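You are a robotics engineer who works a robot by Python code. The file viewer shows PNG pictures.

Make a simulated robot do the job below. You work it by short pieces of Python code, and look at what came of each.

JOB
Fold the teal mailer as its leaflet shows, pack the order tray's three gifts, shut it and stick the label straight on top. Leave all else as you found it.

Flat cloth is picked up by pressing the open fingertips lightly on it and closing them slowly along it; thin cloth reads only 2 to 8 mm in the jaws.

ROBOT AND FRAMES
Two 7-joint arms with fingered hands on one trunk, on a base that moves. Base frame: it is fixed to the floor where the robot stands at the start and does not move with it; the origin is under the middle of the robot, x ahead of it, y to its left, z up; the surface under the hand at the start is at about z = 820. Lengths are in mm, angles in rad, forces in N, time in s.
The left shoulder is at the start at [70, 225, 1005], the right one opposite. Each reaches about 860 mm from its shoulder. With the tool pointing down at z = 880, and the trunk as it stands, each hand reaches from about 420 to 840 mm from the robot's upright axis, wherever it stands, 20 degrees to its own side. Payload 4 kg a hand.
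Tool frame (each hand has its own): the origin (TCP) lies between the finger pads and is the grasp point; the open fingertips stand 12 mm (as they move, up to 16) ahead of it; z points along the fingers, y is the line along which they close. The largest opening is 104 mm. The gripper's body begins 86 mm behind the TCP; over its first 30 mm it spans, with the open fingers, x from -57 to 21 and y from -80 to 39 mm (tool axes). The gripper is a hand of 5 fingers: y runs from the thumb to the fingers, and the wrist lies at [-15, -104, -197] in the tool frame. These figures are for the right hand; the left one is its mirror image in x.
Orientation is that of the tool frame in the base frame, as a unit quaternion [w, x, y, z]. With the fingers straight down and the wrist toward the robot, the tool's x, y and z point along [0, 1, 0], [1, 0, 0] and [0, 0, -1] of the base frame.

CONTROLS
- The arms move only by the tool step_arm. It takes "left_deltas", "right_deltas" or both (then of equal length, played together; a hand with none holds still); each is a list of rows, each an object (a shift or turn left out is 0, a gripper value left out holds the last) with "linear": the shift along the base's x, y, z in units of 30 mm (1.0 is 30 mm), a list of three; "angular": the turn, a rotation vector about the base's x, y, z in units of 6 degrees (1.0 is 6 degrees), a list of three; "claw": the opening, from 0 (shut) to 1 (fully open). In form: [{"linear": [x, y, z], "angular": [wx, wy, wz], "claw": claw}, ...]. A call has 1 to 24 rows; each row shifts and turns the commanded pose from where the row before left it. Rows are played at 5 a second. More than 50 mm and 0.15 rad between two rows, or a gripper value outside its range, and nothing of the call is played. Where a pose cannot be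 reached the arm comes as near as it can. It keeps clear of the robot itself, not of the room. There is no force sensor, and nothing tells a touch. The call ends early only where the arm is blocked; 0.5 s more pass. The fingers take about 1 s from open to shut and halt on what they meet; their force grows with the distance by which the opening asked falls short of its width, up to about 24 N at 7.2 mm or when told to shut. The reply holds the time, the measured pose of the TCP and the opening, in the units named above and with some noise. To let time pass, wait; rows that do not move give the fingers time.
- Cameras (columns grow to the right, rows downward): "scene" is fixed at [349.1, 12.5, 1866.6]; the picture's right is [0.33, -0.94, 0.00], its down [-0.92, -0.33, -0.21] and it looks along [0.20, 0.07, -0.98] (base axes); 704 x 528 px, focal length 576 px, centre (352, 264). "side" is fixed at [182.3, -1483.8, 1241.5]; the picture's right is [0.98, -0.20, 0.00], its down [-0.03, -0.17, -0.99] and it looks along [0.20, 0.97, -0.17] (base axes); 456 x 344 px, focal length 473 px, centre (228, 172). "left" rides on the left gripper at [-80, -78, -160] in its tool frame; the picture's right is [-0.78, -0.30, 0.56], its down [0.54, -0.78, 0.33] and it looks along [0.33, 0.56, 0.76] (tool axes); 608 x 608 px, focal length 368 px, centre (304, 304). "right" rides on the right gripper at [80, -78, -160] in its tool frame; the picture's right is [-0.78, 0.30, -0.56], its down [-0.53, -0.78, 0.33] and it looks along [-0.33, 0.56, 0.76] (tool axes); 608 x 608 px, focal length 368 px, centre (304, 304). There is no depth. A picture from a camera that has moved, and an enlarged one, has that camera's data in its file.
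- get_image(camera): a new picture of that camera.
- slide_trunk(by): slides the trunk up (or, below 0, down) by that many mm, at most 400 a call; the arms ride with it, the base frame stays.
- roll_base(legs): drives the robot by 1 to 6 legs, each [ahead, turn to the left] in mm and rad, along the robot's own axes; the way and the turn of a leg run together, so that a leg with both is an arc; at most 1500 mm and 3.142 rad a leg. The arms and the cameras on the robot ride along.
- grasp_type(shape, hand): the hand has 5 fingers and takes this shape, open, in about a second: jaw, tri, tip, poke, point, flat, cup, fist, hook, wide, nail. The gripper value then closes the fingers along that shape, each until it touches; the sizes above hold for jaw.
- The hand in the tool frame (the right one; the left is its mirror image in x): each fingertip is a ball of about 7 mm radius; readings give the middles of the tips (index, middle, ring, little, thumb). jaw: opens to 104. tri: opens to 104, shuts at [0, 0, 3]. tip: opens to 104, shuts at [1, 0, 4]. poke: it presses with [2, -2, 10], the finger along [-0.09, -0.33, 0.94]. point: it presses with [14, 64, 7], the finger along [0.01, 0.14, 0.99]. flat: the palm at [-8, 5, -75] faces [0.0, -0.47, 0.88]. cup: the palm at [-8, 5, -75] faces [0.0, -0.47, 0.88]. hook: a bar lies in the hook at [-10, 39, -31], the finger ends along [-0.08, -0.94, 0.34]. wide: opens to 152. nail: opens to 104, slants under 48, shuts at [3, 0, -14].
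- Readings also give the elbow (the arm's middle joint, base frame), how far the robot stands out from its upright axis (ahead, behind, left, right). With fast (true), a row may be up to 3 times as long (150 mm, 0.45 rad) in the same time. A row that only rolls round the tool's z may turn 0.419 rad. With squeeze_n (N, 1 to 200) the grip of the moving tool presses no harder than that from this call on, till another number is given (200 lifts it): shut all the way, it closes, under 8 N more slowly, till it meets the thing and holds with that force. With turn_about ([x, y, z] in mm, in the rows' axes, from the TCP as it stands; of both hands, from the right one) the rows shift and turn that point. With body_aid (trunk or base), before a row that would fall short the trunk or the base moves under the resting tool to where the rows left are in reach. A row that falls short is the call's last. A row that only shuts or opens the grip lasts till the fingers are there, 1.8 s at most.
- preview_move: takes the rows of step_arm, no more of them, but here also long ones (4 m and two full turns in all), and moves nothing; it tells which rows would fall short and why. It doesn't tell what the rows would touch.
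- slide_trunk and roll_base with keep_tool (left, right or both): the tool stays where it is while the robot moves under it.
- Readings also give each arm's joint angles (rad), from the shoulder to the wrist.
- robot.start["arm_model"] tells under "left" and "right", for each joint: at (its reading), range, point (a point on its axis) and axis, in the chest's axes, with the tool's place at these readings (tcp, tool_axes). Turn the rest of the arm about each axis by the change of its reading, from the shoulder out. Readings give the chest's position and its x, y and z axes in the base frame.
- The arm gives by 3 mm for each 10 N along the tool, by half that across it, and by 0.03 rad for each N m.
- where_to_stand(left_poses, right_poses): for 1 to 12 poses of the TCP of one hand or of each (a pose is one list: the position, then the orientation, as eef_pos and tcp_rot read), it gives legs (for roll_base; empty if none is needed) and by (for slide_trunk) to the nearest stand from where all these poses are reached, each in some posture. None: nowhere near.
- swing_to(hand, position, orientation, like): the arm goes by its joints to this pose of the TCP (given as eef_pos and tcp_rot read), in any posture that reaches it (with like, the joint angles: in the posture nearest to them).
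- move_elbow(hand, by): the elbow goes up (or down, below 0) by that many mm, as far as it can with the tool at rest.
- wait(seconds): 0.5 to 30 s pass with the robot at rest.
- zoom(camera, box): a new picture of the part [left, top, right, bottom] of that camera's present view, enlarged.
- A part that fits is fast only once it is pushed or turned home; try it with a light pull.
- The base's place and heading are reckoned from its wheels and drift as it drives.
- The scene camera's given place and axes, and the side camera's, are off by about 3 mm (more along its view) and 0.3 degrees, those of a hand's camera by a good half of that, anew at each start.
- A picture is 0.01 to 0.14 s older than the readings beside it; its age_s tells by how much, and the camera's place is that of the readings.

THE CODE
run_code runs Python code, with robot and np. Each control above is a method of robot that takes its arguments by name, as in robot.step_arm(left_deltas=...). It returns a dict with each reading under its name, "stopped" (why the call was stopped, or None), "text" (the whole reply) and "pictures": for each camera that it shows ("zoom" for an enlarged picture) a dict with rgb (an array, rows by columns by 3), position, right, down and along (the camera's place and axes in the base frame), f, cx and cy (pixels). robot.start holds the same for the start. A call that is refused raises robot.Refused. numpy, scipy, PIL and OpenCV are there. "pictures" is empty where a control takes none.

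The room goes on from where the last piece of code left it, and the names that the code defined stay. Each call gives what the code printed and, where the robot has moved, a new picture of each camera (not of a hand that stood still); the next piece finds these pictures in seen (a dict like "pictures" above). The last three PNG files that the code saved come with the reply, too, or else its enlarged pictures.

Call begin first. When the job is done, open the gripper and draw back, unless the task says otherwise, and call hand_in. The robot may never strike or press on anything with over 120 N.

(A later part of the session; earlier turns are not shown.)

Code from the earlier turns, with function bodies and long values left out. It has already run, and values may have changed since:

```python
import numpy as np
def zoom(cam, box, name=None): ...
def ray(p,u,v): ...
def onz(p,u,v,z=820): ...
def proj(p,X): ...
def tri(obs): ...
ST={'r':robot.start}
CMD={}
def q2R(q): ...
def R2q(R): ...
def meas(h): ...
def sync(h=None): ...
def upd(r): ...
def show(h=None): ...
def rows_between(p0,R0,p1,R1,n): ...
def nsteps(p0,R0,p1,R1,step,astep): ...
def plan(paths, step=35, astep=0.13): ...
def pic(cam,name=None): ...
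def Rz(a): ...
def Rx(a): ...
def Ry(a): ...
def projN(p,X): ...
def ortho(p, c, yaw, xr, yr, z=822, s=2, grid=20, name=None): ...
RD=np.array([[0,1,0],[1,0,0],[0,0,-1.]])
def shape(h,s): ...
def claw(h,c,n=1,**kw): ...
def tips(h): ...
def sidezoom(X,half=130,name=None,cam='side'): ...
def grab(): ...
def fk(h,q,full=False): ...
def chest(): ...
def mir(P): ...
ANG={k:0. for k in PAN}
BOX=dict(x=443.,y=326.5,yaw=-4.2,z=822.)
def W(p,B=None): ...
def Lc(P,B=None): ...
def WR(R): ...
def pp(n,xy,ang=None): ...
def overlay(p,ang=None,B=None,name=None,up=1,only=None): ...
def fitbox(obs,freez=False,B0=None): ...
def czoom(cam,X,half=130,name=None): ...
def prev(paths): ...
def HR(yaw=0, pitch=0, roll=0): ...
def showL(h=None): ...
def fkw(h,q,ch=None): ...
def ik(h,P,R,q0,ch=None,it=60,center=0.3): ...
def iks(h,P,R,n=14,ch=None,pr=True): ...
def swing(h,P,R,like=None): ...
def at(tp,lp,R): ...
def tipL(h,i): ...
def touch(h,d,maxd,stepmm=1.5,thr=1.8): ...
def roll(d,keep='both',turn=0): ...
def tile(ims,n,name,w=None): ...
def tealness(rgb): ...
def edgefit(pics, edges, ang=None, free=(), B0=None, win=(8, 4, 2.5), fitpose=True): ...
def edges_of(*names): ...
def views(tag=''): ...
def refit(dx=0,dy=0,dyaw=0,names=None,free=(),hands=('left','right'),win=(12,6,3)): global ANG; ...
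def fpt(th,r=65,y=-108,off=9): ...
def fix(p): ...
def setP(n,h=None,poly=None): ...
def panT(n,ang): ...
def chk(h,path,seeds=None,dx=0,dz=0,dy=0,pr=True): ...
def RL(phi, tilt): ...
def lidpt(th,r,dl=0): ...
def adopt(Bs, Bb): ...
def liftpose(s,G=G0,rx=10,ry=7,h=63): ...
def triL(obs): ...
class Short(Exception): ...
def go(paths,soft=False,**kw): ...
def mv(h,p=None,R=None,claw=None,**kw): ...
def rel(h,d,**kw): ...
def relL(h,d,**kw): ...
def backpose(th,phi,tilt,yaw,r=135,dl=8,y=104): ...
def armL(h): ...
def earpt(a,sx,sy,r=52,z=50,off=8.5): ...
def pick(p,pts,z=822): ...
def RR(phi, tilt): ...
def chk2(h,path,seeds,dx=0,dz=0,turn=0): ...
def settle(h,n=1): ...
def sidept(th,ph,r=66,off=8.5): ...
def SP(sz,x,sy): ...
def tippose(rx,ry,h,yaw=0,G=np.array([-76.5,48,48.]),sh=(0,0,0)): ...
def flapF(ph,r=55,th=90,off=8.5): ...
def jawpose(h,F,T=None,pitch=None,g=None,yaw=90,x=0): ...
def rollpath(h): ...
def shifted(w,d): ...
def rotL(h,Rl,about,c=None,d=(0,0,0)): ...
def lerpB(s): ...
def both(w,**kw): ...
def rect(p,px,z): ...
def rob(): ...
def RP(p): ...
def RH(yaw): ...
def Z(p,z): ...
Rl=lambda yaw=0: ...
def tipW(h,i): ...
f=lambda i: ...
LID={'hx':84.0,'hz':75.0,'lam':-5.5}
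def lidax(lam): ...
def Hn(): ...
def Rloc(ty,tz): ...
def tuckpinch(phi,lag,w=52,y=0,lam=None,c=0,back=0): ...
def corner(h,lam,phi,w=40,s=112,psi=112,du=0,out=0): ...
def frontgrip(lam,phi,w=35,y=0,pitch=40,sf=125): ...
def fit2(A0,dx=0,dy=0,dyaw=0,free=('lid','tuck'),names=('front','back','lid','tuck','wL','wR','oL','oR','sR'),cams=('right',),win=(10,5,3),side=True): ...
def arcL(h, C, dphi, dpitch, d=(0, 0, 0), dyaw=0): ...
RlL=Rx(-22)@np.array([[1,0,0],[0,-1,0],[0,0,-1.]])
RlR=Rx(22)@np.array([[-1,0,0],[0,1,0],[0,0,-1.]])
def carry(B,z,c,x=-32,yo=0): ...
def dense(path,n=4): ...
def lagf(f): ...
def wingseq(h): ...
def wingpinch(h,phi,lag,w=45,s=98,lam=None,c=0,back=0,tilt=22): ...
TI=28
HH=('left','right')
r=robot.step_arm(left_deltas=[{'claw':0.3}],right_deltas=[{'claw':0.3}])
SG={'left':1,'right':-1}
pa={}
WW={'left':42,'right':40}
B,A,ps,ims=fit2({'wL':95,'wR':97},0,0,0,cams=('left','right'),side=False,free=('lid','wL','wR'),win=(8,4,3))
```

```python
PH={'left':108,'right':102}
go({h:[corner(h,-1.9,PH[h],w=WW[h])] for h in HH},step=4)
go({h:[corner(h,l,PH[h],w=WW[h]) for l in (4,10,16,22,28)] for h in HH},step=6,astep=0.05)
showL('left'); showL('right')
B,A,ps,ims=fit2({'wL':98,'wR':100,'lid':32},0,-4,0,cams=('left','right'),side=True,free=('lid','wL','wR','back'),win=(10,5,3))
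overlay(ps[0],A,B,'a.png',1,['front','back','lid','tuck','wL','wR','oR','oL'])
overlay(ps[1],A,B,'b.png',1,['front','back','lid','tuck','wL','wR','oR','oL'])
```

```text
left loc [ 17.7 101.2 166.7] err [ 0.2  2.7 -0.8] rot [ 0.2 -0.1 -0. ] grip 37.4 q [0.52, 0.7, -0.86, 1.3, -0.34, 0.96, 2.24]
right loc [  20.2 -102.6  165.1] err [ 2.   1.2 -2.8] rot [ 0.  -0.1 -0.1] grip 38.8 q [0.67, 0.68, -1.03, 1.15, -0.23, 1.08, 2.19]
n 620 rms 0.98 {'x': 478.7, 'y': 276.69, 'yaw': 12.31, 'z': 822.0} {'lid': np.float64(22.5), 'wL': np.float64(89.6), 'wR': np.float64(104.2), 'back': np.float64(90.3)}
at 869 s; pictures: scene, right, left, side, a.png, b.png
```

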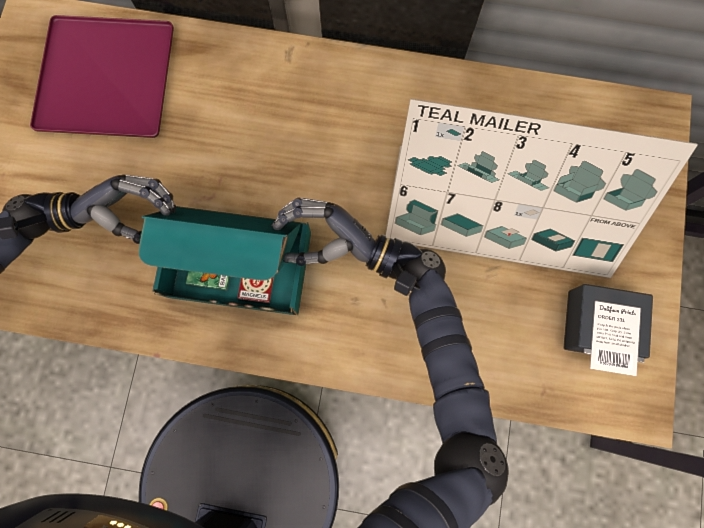

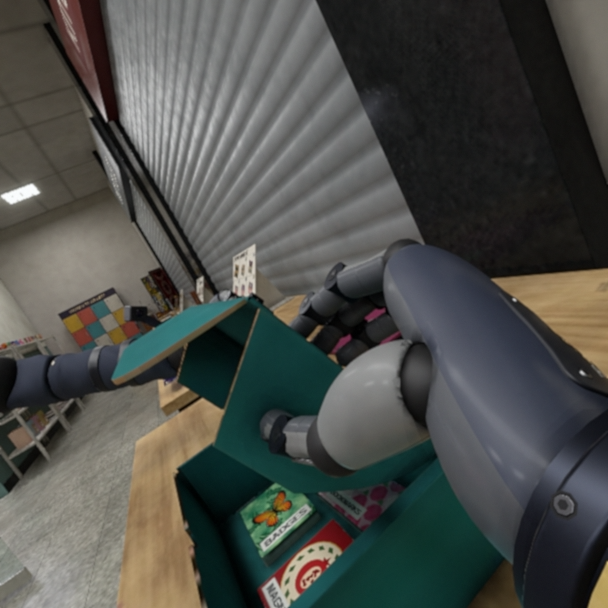

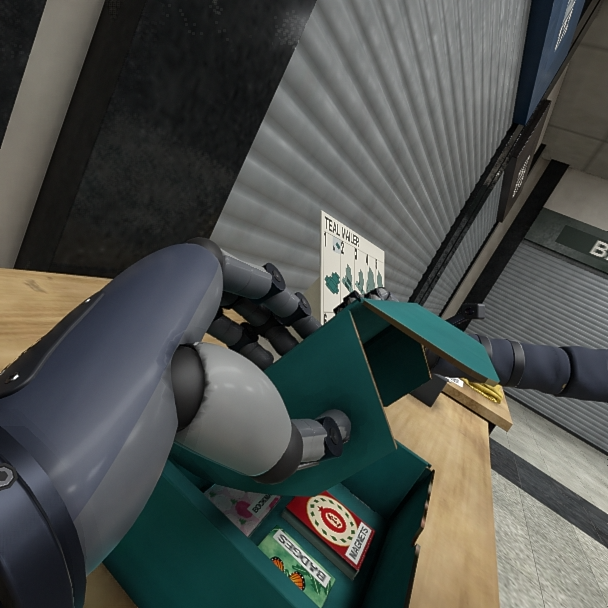

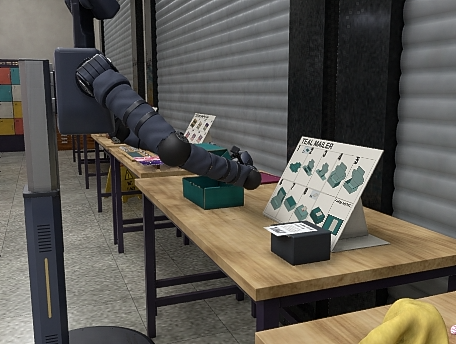

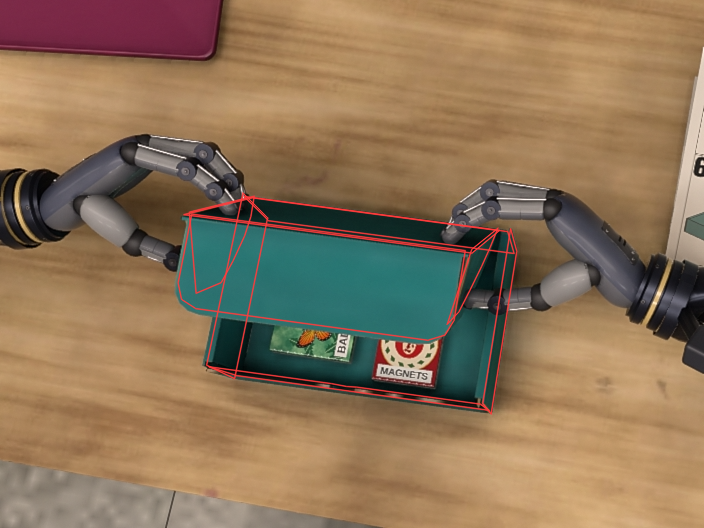

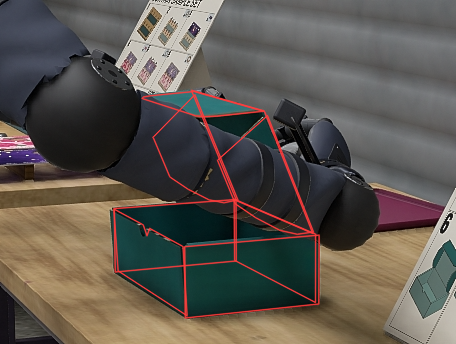

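```python
zl=zoom('left',[140,270,520,608],'l0.png'); zr=zoom('right',[90,270,470,608],'r0.png')
A2=dict(A); A2.update(wL=98,wR=100)
Bh,Ah=edgefit([zl,zr],edges_of('lid','tuck','wL','wR','front','sL','sR'),ang=A2,B0=B,win=(14,8,4),free=('lid','wL','wR'))
overlay(zl,Ah,Bh,'a.png',1,['front','lid','tuck','wL','wR','sL','sR'])
overlay(zr,Ah,Bh,'b.png',1,['front','lid','tuck','wL','wR','sL','sR'])
for h in HH:
    P=W(tipL(h,4)); print(h,np.round(Rz(-B['yaw'])@(P-np.array([B['x'],B['y'],822])),1))
```

```text
n 310 rms 1.21 {'x': 475.73, 'y': 288.17, 'yaw': 12.5, 'z': 822.0} {'lid': np.float64(22.4), 'wL': np.float64(99.6), 'wR': np.float64(93.1)}
left [ -3.2 114.7 155.2]
right [  -2.6 -103.5  152. ]
at 869 s; pictures: r0.png, a.png, b.png
```

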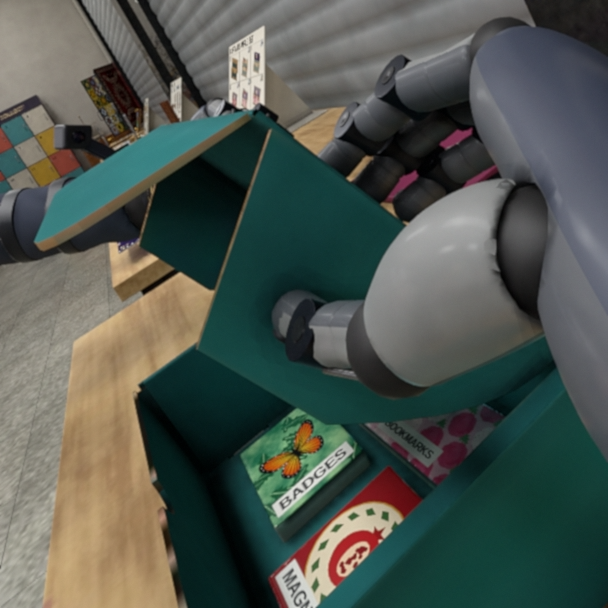

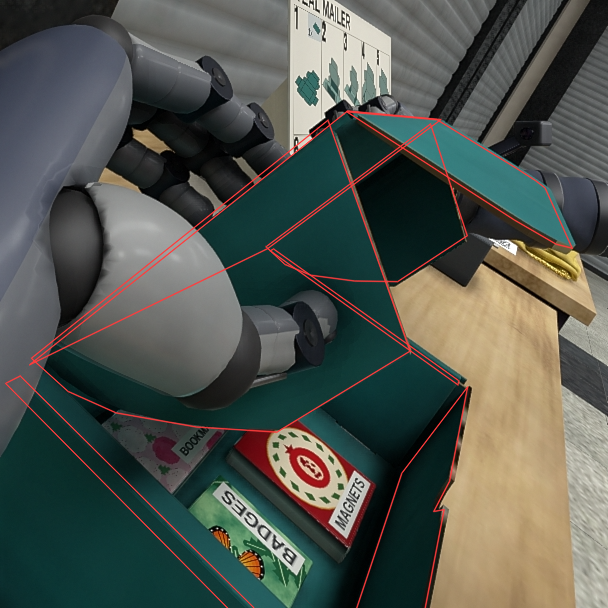

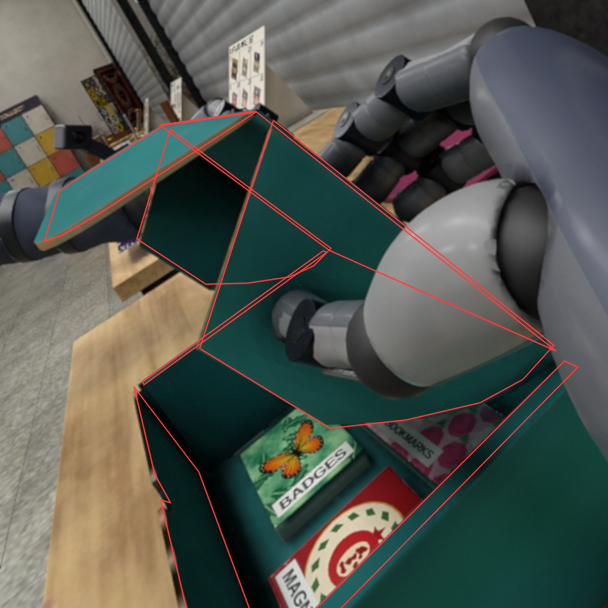

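```python
go({h:[corner(h,l,PH[h],w=WW[h]) for l in (34,40,46)] for h in HH},step=6,astep=0.05)
showL('left'); showL('right')
go({h:[corner(h,l,PH[h],w=WW[h]) for l in (52,58)] for h in HH},step=6,astep=0.05)
showL('left'); showL('right')
czoom('scene',W([0,0,100]),200,'a.png')
```

```text
left loc [ -6.1  99.3 142.6] err [1.4 0.7 0.1] rot [ 0.   0.  -0.2] grip 38.0 q [0.43, 0.65, -0.77, 1.28, -0.37, 1.07, 1.89]
right loc [  -5.3 -102.2  141.4] err [ 1.6  1.5 -1.7] rot [ 0.1 -0.1 -0.1] grip 35.2 q [0.58, 0.65, -0.95, 1.13, -0.26, 1.2, 1.85]
left loc [-19.4  99.8 122.5] err [-0.   1.3  0.5] rot [ 0.2 -0.  -0. ] grip 37.4 q [0.39, 0.61, -0.74, 1.23, -0.4, 1.16, 1.67]
right loc [ -16.5 -101.1  120.2] err [ 2.3  2.7 -2.5] rot [ 0.5 -0.1 -0.1] grip 39.2 q [0.54, 0.61, -0.91, 1.06, -0.3, 1.29, 1.62]
at 873 s; pictures: scene, right, left, side, a.png
```

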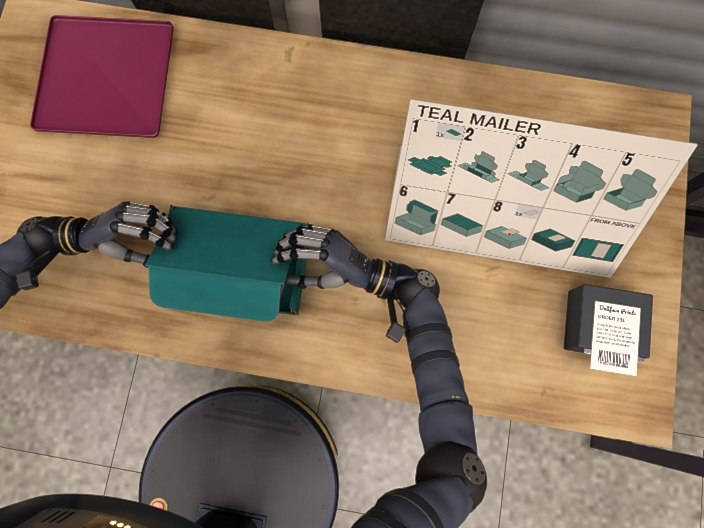

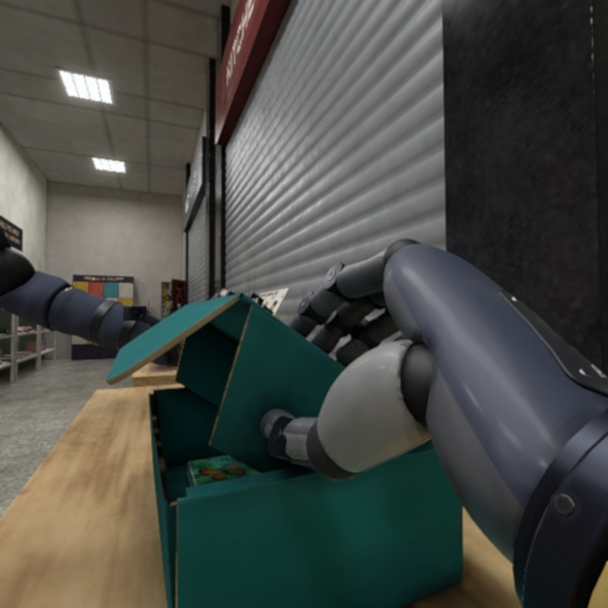

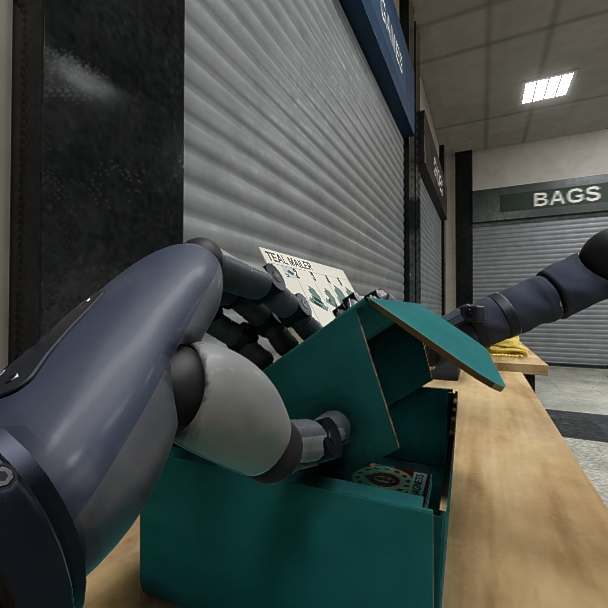

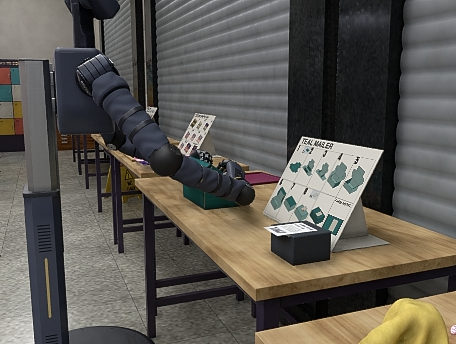

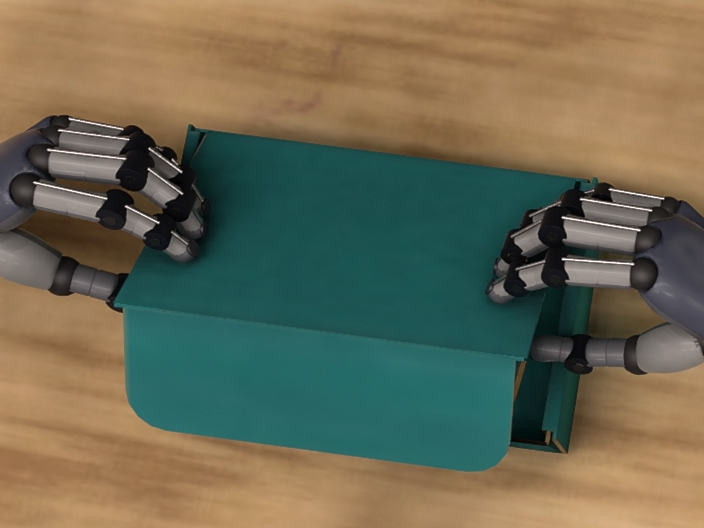

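```python
pa={}
for h in HH:
    a=corner(h,58,PH[h],w=WW[h],out=14); b=corner(h,55,PH[h],w=WW[h],out=30,du=25); c_=corner(h,55,PH[h],w=WW[h],out=85,du=25)
    pa[h]=[a,b,c_]
go(pa,step=7); showL('left'); showL('right')
upd(robot.wait(seconds=1.0))
B,A,ps,ims=fit2({'wL':89,'wR':89,'lid':50,'back':87},0,-6,0,cams=('left','right'),side=False,free=('lid','tuck','back'),win=(12,6,3))
for i,p in enumerate(ps): overlay(p,A,B,'abc'[i]+'.png',1,['front','back','lid','tuck','wL','wR','oR','oL'])
```

```text
left loc [ -6.6 179.6 137.9] err [3.  1.1 0.3] rot [-0.2 -0.   0.2] grip 68.9 q [0.42, 0.72, -0.7, 1.13, -0.34, 1.31, 1.74]
right loc [  -8.2 -182.6  137.1] err [ 1.   1.1 -1.2] rot [ 0.4 -0.1 -0.2] grip 67.3 q [0.6, 0.69, -0.9, 0.94, -0.26, 1.46, 1.71]
n 658 rms 1.14 {'x': 476.73, 'y': 277.57, 'yaw': 11.89, 'z': 822.0} {'lid': np.float64(38.3), 'tuck': np.float64(66.1), 'back': np.float64(89.3)}
at 877 s; pictures: scene, right, left, side, a.png, b.png, c.png
```

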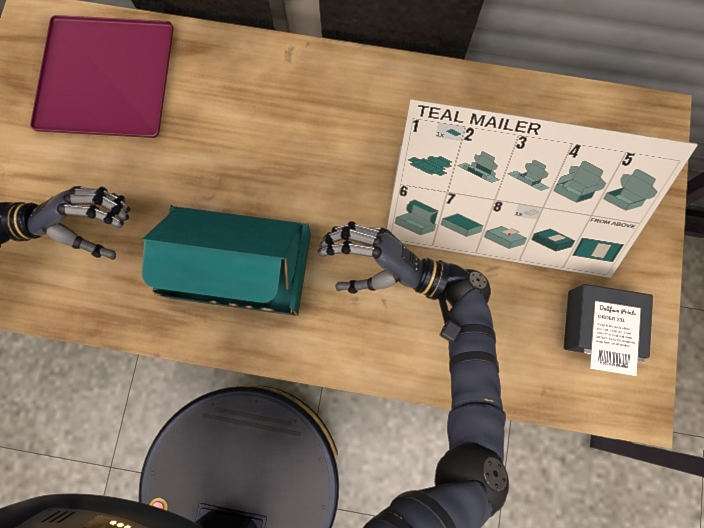

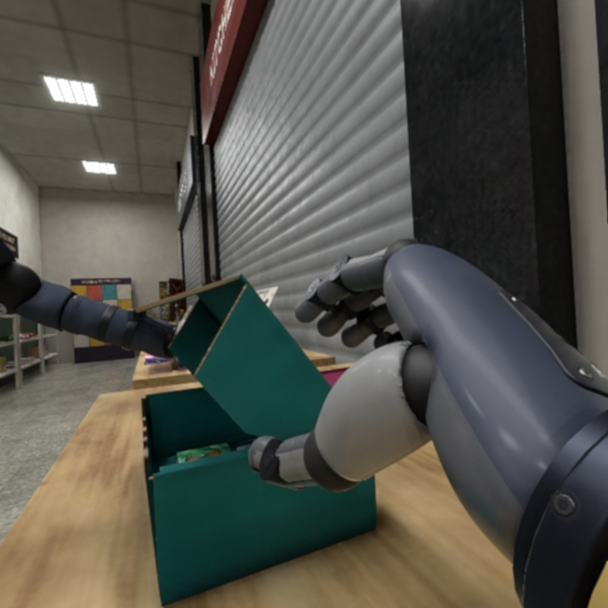

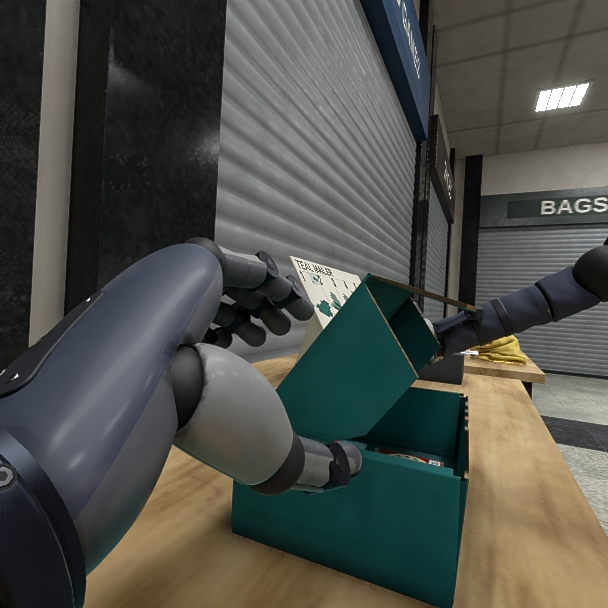

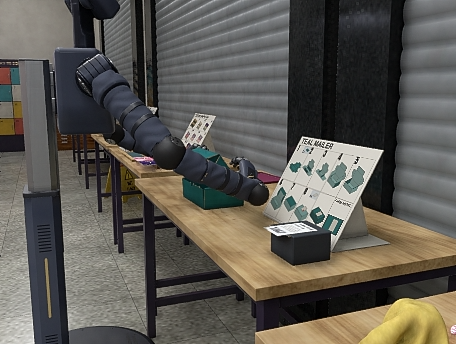

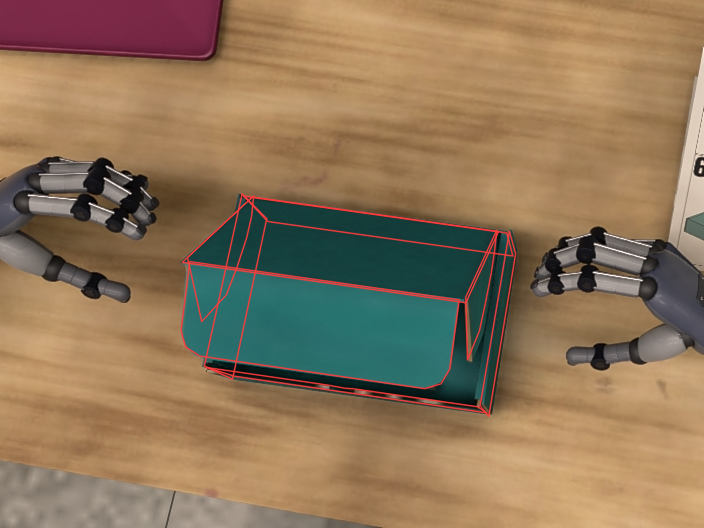

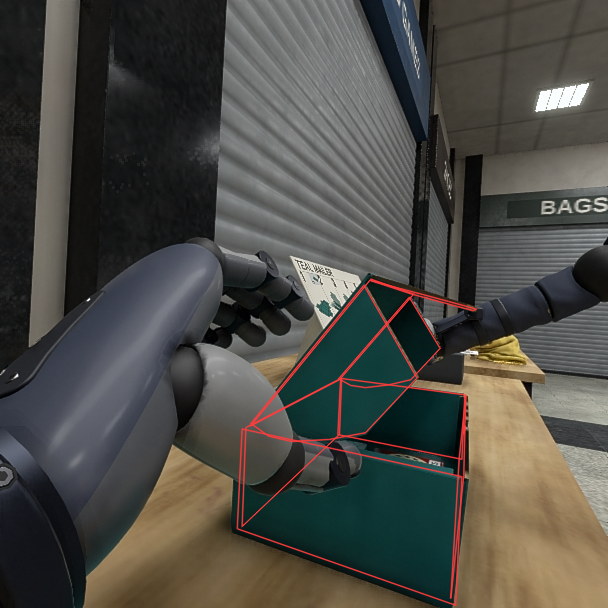

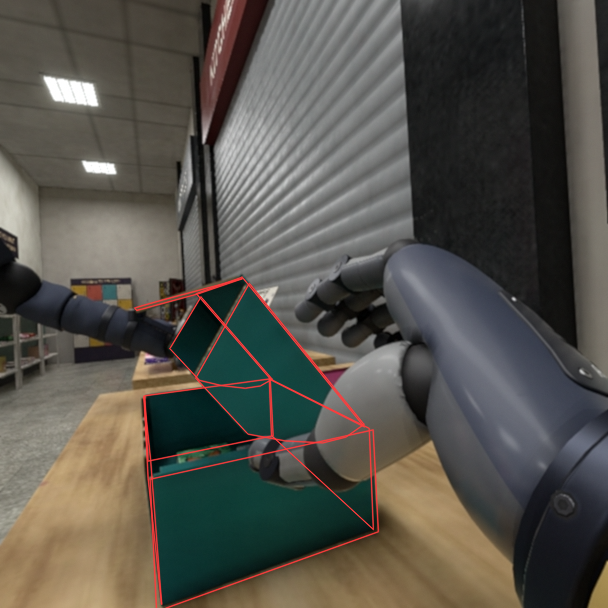

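```python
BOX.update(B); ANG.update(lid=A['lid'],tuck=68,back=A['back'],wL=88,wR=88); LID.update(hx=77.8,hz=76.5,lam=37.6)
RB=HR(-93)
def backoff(w,d,c=None): return (w[0]-d*w[1][:,2],w[1],w[2] if c is None else c)
f0=frontgrip(37.6,68,y=22)
pa={'left':[(W([20,225,175]),Rz(BOX['yaw'])@RlL,.9),(W([120,170,170]),RB,.9),(W([125,50,150]),RB,.9),(W([118,50,44]),RB,.9)],
    'right':[(W([-50,-220,200]),Rz(BOX['yaw'])@RlR,.5),(W([-50,-130,270]),HR(45),.5),backoff(f0,60,.5),backoff(f0,22,.5)]}
fs=[frontgrip(l,f,y=22) for l,f in ((37.6,68),(44,85),(49,100),(54,106),(70,105))]
_=prev({'left':pa['left']+[pa['left'][-1]]*5,'right':pa['right']+fs})
for k in range(4):
    go({h:[pa[h][k]] for h in HH},step=20,astep=0.1); showL('left'); showL('right')
czoom('side',W([20,0,110]),220,'a.png')
```

```text
right hand would fall short: row 3, 4, 5, 6, 7, 8, 9 (row 3: joint 6, 7 at its end (1 is at the shoulder); short by 159.0 mm and 0.82 rad; another posture of the arm reaches the last pose; with body_aid the robot looks for a place from which the rows are in reach)
left fingertips at the last pose, as now bent (base frame): [[583.0, 311.0, 862.0], [600.0, 314.0, 862.0], [617.0, 316.0, 866.0], [631.0, 315.0, 879.0], [576.0, 395.0, 863.0]]
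right fingertips at the last pose, as now bent (base frame): [[447.0, 302.0, 957.0], [451.0, 286.0, 957.0], [452.0, 269.0, 961.0], [447.0, 253.0, 970.0], [389.0, 284.0, 903.0]]
left loc [ 21.6 226.  173.6] err [ 1.6  1.  -1.4] rot [ 0.2 -0.1 -0.1] grip 94.0 q [0.78, 0.97, -0.87, 1.5, -0.99, 1.2, 1.78]
right loc [ -49.1 -219.1  198. ] err [ 0.9  0.9 -2. ] rot [-0.1 -0.2 -0.1] grip 51.7 q [0.83, 1.14, -0.98, 1.68, -0.85, 1.18, 1.73]
left loc [120.6 171.6 167.4] err [ 0.6  1.6 -2.6] rot [0.1 0.  0.1] grip 94.0 q [1.16, 0.58, -1.11, 1.12, -1.38, 1.35, 1.96]
right loc [ -46.8 -129.   266.8] err [ 3.2  1.  -3.2] rot [ 0.3 -0.2  0.3] grip 51.7 q [0.54, 0.25, -0.14, 2.22, -2.33, 2.01, 3.01]
!! ['right hand out of reach, approached as far as the arm can: row 1 (row 1: joint 6, 7 at its end (1 is at the shoulder); short by 17.0 mm and 0.087 rad)']
Traceback (most recent call last):
  File "code174", line 10, in <module>
    go({h:[pa[h][k]] for h in HH},step=20,astep=0.1); showL('left'); showL('right')
    ~~^^^^^^^^^^^^^^^^^^^^^^^^^^^^^^^^^^^^^^^^^^^^^^
  File "code44", line 6, in go
    if not ok and not soft: raise Short('move fell short')
                            ^^^^^^^^^^^^^^^^^^^^^^^^^^^^^^
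Short: move fell short
at 884 s; pictures: scene, right, left, side
```

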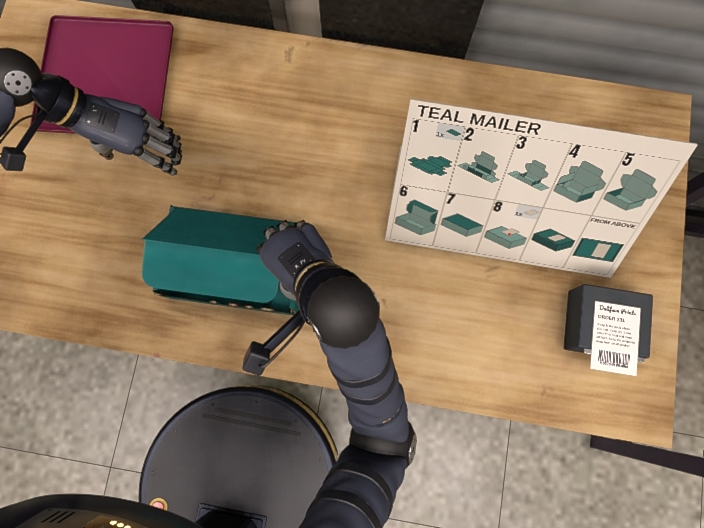

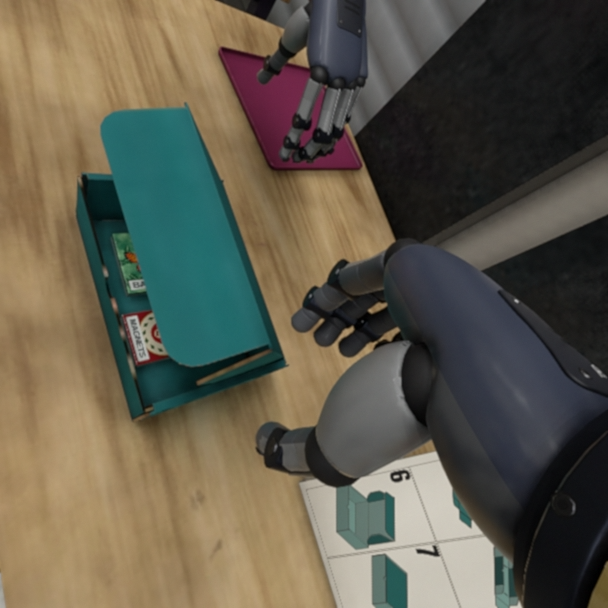

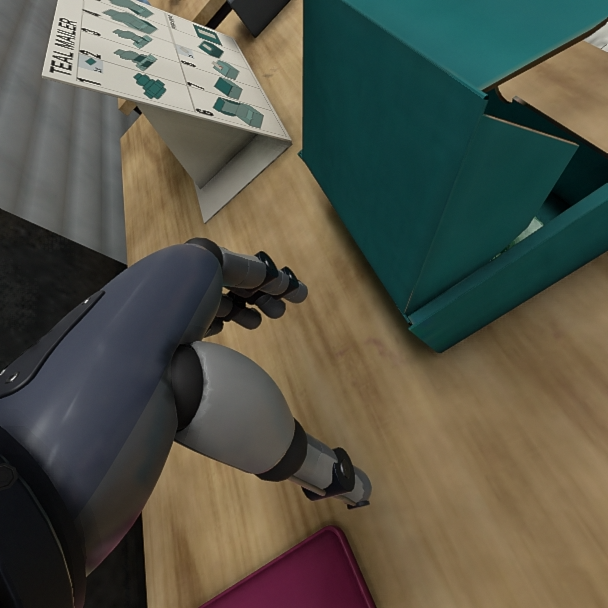

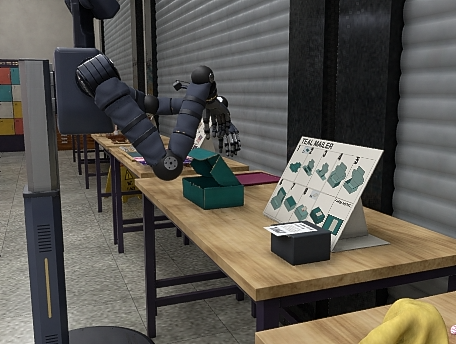

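```python
sync('left'); sync('right'); showL('right'); showL('left')
pa={'right':[(W([-120,-260,270]),Rz(BOX['yaw']+45)@Ry(-35)@RD,.5)]}
_=prev(pa)
q0=np.array(ST['r']['right_joint angles'])
q0,e,m,el=ik('right',pa['right'][0][0],pa['right'][0][1],q0); print(np.round(q0,2),e,m)
Pt=W([-120,-250,280]); Rt=Rz(BOX['yaw']+40)@Ry(-35)@RD
for q1,e,m,el in iks('right',Pt,Rt):
    if q1[1]<1.5 and q1[5]<0:
        print(np.round(q1,2))
        for s in np.linspace(0,1,7):
            o=fkw('right',q0+(q1-q0)*s); print('   ',Lc(o[0]), np.round(Rz(-BOX['yaw'])@o[1][:,2],2))
```

```text
right loc [ -48.2 -128.4  267.6] err [0. 0. 0.] rot [0. 0. 0.] grip 51.7 q [0.54, 0.25, -0.14, 2.22, -2.33, 2.01, 3.01]
left loc [122.1 158.8 164.6] err [0. 0. 0.] rot [0. 0. 0.] grip 94.0 q [1.17, 0.56, -1.12, 1.11, -1.39, 1.34, 1.97]
every row is in reach
right fingertips at the last pose, as now bent (base frame): [[425.0, 27.0, 1107.0], [439.0, 18.0, 1107.0], [452.0, 8.0, 1111.0], [462.0, -5.0, 1122.0], [399.0, -22.0, 1070.0]]
[-0.6  0.8  0.6  2.3 -1.3  0.9  2.4] 2.032905459337608e-05 0.19766139917084224
  q [0.94, 1.89, -1.41, 2.41, 0.42, 0.19, 0.88] margin 0.11 elbow loc [-513.2 -514.6  515.5]
  q [-0.35, 0.59, 0.64, 2.41, 1.58, -1.13, -0.56] margin 0.11 elbow loc [-518.3 -388.2  205.2]
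  q [0.69, 1.92, -1.21, 2.41, -2.36, -0.25, -2.6] margin 0.10 elbow loc [-499.9 -512.8  539.3]
  q [-0.46, 0.71, 0.64, 2.41, -1.52, 0.98, 2.58] margin 0.10 elbow loc [-536.  -417.4  236.9]
[-0.3  0.6  0.6  2.4  1.6 -1.1 -0.6]
    [-120. -260.  270.] [ 0.4  0.4 -0.8]
    [ -88.5 -255.8  379. ] [ 0.7  0.5 -0.4]
    [ -63.5 -313.   445.9] [ 0.9  0.3 -0.2]
    [ -42.8 -376.8  436.1] [ 1.   0.1 -0.2]
    [ -35.7 -388.5  370.7] [ 0.9  0.  -0.5]
    [ -58.7 -334.2  304.9] [ 0.7  0.2 -0.7]
    [-120. -250.  280.] [ 0.4  0.4 -0.8]
at 884 s; pictures: scene, side
```

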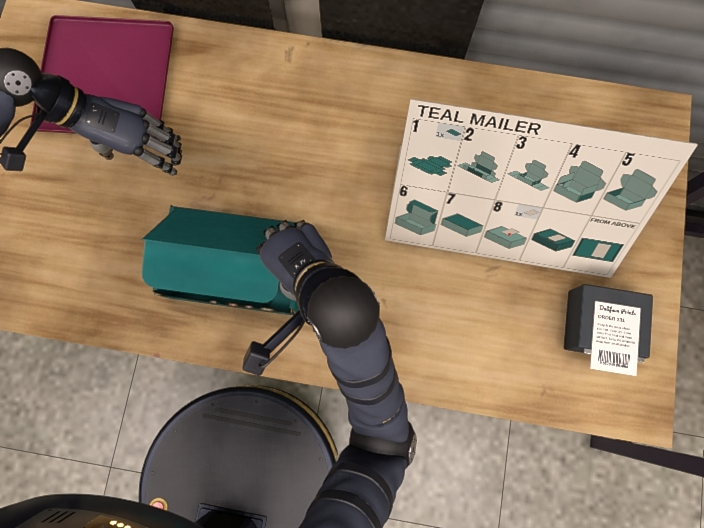

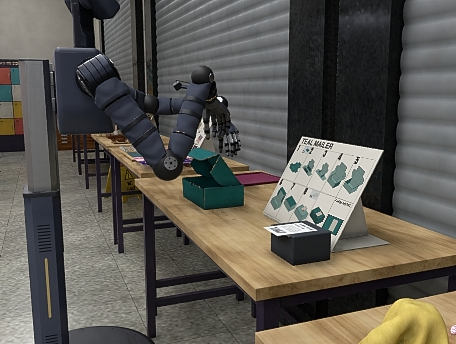

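```python
Rt=Rz(BOX['yaw']+40)@Ry(-48)@RD
go({'right':[(W([-110,-260,270]),Rt,.5)]},step=20,astep=0.1); showL('right')
swing('right',W([-100,-240,280]),Rt,like=np.array([-0.35,0.59,0.64,2.35,1.58,-0.9,-0.56]))
pr2=[(W([-60,-130,270]),Rz(BOX['yaw']+30)@Ry(-15)@RD,.5),backoff(f0,60,.5),backoff(f0,22,.5)]
_=prev({'right':pr2+fs})
```

```text
right loc [-110.4 -257.3  268.8] err [-0.4  2.7 -1.2] rot [ 0.1 -0.1  0. ] grip 51.7 q [-0.22, 0.22, 0.72, 2.29, -1.49, 1.32, 2.28]
right loc [-100.5 -239.6  279.3] err [-0.5  0.4 -0.7] rot [-0.  -0.1  0.2] grip 51.7 q [-0.5, 0.65, 0.53, 2.33, 1.84, -0.76, -0.88]
every row is in reach
right fingertips at the last pose, as now bent (base frame): [[441.0, 299.0, 954.0], [445.0, 282.0, 954.0], [446.0, 266.0, 958.0], [443.0, 249.0, 968.0], [393.0, 282.0, 910.0]]
at 891 s; pictures: scene, right, side
```

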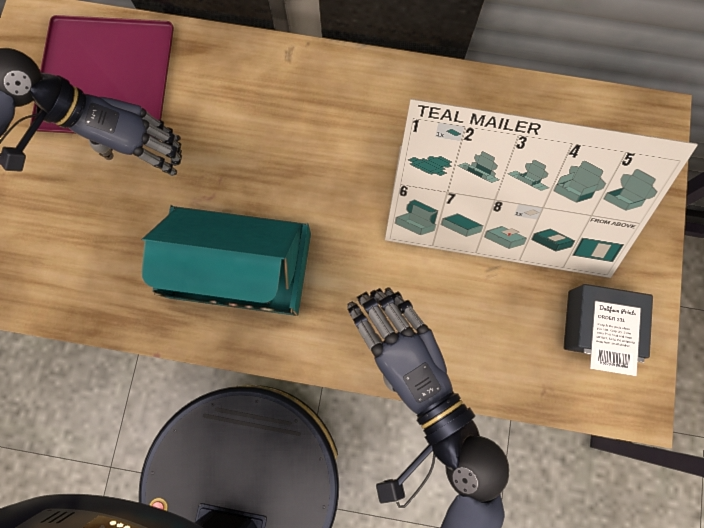

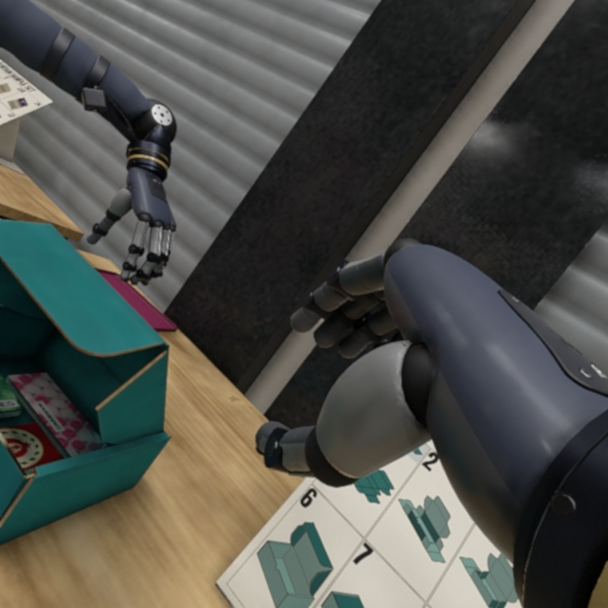

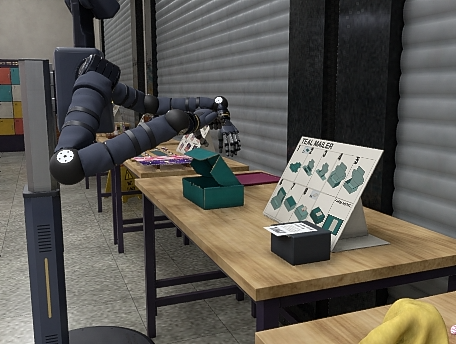

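```python
YP=42
f0=frontgrip(37.6,68,y=YP); fs=[frontgrip(l,f,y=YP) for l,f in ((37.6,68),(44,85),(49,100),(54,106),(70,105))]
RB=HR(-96)
pl_=[(W([125,86,150]),RB,.35),(W([118,86,44]),RB,.35),(W([96,86,44]),RB,.35)]
pr2=[(W([-60,-130,270]),Rz(BOX['yaw']+30)@Ry(-15)@RD,.5),backoff(f0,60,.5),backoff(f0,22,.5)]
r=prev({'left':pl_+[pl_[-1]]*5,'right':pr2+fs})
assert r['text'].startswith('every row')
go({'left':pl_[:2]},step=15,astep=0.1); showL('left')
go({'left':pl_[2:]},step=4); showL('left'); print([np.round(tipL('left',i),1).tolist() for i in (0,4)])
go({'right':pr2},step=18,astep=0.1); showL('right'); print([np.round(tipL('right',i),1).tolist() for i in (0,4)])
B,A,ps,ims=fit2({},0,0,0,cams=('left','right'),side=True,free=('lid','tuck'),win=(8,4,3))
overlay(ps[1],A,B,'a.png',1,['front','back','lid','tuck','wR','oR'])
```

```text
every row is in reach
left fingertips at the last pose, as now bent (base frame): [[552.0, 327.0, 864.0], [569.0, 328.0, 864.0], [586.0, 330.0, 868.0], [600.0, 331.0, 885.0], [547.0, 436.0, 865.0]]
right fingertips at the last pose, as now bent (base frame): [[437.0, 318.0, 954.0], [440.0, 302.0, 954.0], [442.0, 286.0, 958.0], [439.0, 269.0, 968.0], [389.0, 302.0, 910.0]]
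left loc [118.3  86.9  46.6] err [0.3 0.9 2.6] rot [-0.2  0.1 -0.2] grip 37.0 q [1.05, 0.31, -1.18, 0.83, -1.43, 1.18, 1.78]
left loc [94.3 86.6 47.5] err [-1.7  0.6  3.5] rot [-0.2 -0.  -0. ] grip 37.0 q [1.01, 0.38, -1.2, 1.0, -1.46, 1.15, 1.88]
[[85.8, 62.1, 43.8], [96.6, 111.9, 44.6]]
right loc [-15.6  39.4 212.2] err [-0.7 -2.6  0.3] rot [ 0.1  0.  -0.2] grip 51.7 q [1.17, 0.23, -1.25, 1.83, 0.8, -1.79, 1.33]
[[15.7, 45.0, 201.5], [-49.8, 39.5, 217.6]]
n 530 rms 1.18 {'x': 472.47, 'y': 280.78, 'yaw': 13.68, 'z': 822.0} {'lid': np.float64(36.7), 'tuck': np.float64(69.0)}
at 900 s; pictures: scene, right, left, side, a.png
```

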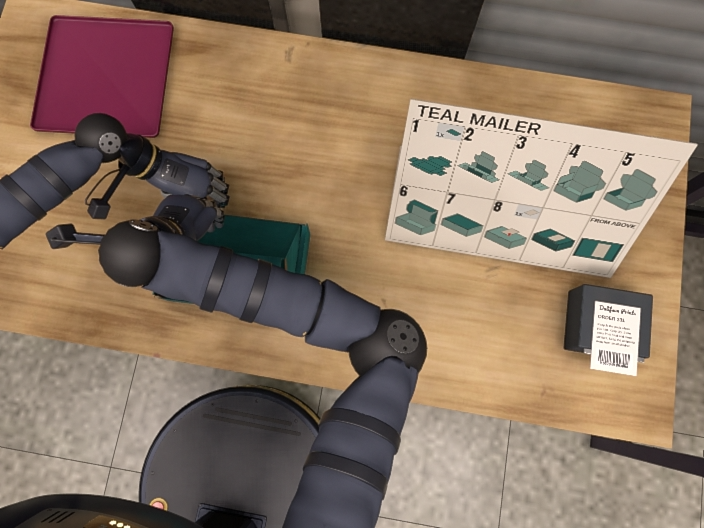

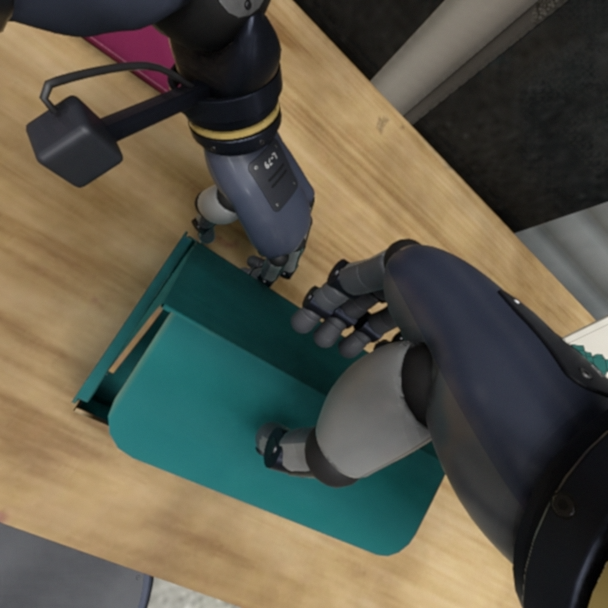

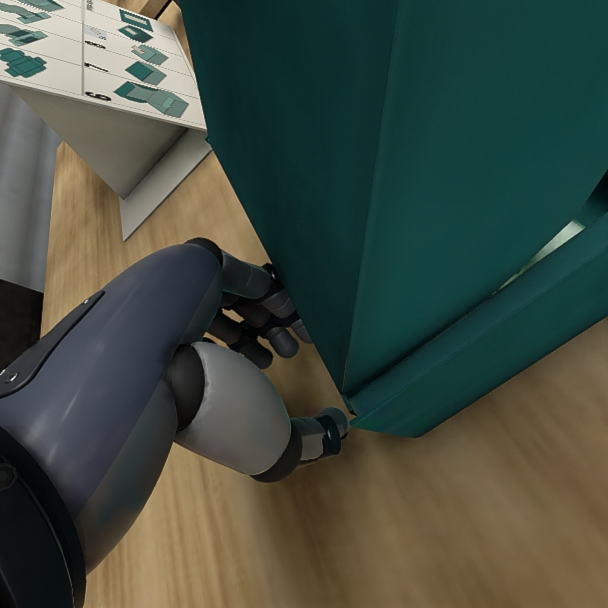

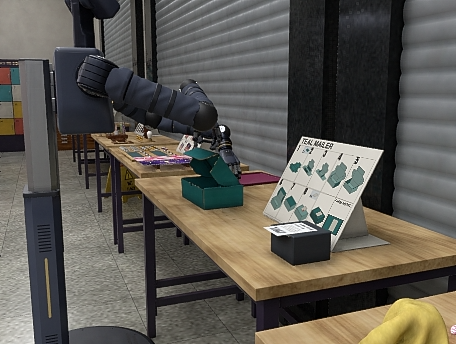

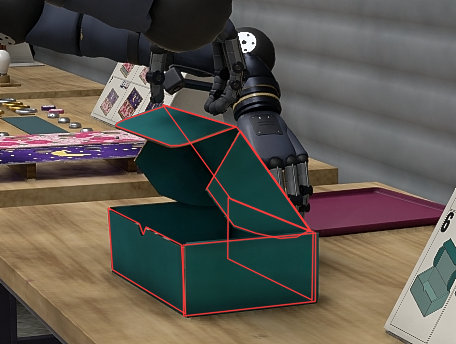

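```python
BOX.update(B); ANG.update(lid=A['lid'],tuck=A['tuck'])
go({'right':[backoff(frontgrip(37,69,y=YP),8),frontgrip(37,69,y=YP)]},step=6,astep=0.06)
go({'right':[frontgrip(l,f,y=YP) for l,f in ((41,77),(44,85),(47,93),(50,101),(53,107),(56,110))]},step=5,astep=0.06); showL('right')
print([np.round(tipL('right',i),1).tolist() for i in (0,4)])
B,A,ps,ims=fit2({'lid':56,'tuck':103},0,0,0,cams=('right',),side=True,free=('lid','tuck'),win=(12,6,3))
overlay(ps[1],A,B,'a.png',1,['front','back','lid','tuck','wR','oR'])
czoom('side',W([-30,0,100]),130,'b.png')
```

```text
right loc [-44.7  43.  146.3] err [-1.1  1.   2.6] rot [0.1 0.1 0.3] grip 34.8 q [1.01, 0.26, -1.83, 2.09, -0.27, -1.8, 1.72]
[[-22.3, 48.8, 155.5], [-67.9, 42.7, 129.8]]
n 523 rms 1.20 {'x': 473.21, 'y': 279.24, 'yaw': 13.89, 'z': 822.0} {'lid': np.float64(58.6), 'tuck': np.float64(94.2)}
at 905 s; pictures: scene, right, side, a.png, b.png
```

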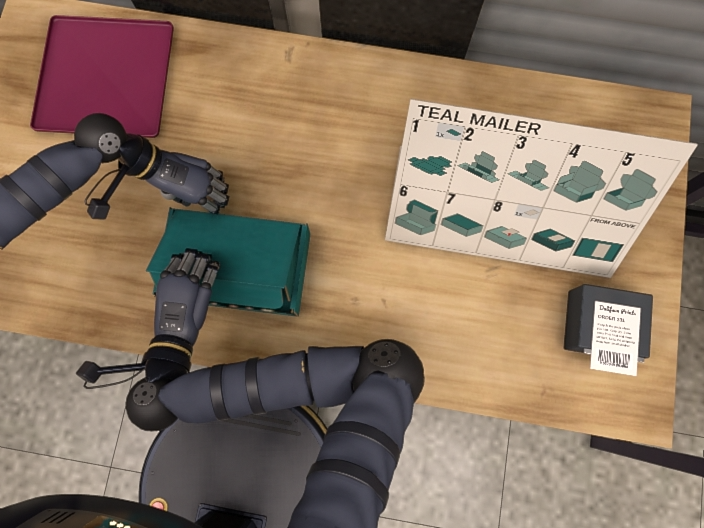

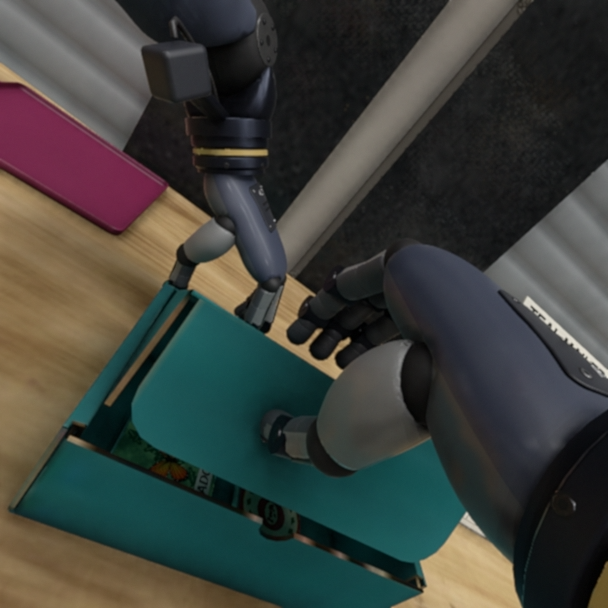

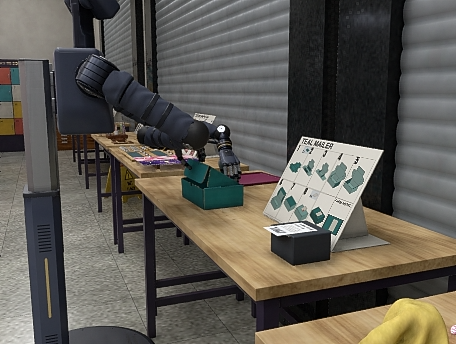

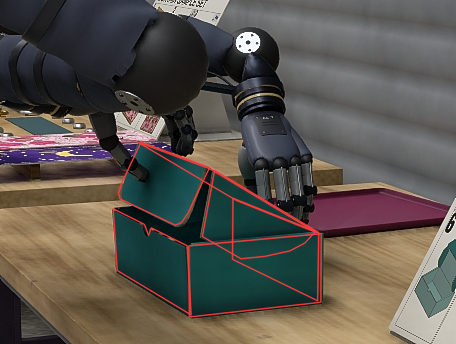

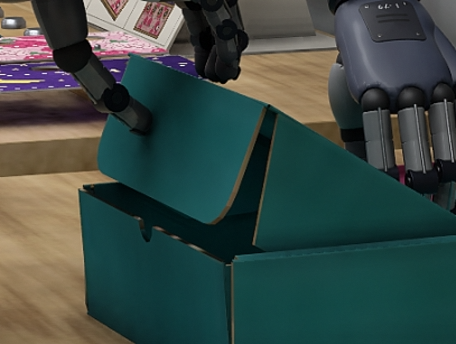

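```python
def shiftL(h,d,c=None,dp=0):
    p,R=CMD[h][:2]; Rb=Rz(BOX['yaw']); return (p+Rb@np.array(d,float),Rb@Ry(-dp)@Rb.T@R,c)
go({'right':[shiftL('right',[7,0,-1])]},step=3); showL('right'); showL('left')
B,A,ps,ims=fit2({'lid':57,'tuck':103},0,0,0,cams=('right',),side=True,free=('lid','tuck'),win=(8,4,3))
overlay(ps[2],A,B,'a.png',1,['front','lid','tuck','wR','oR'])
czoom('side',W([-30,0,100]),130,'b.png')
print(np.round(pp('tuck',(374.5,0,-3),A),1),np.round(pp('front',(-153.5,50),A),1))
```

```text
right loc [-39.   43.7 143.3] err [-2.4  1.7  0.6] rot [-0.   0.2  0.3] grip 35.0 q [1.01, 0.26, -1.82, 2.07, -0.26, -1.78, 1.71]
left loc [101.3  78.1  47.4] err [-0.7 -0.8  3.4] rot [-0.2  0.2  0.1] grip 37.0 q [1.01, 0.39, -1.19, 1.0, -1.46, 1.15, 1.88]
n 516 rms 1.21 {'x': 474.18, 'y': 279.58, 'yaw': 13.52, 'z': 822.0} {'lid': np.float64(58.0), 'tuck': np.float64(105.4)}
[-70.4   0.   89.6] [-79.   50.   75.5]
at 907 s; pictures: scene, right, side, a.png, b.png
```

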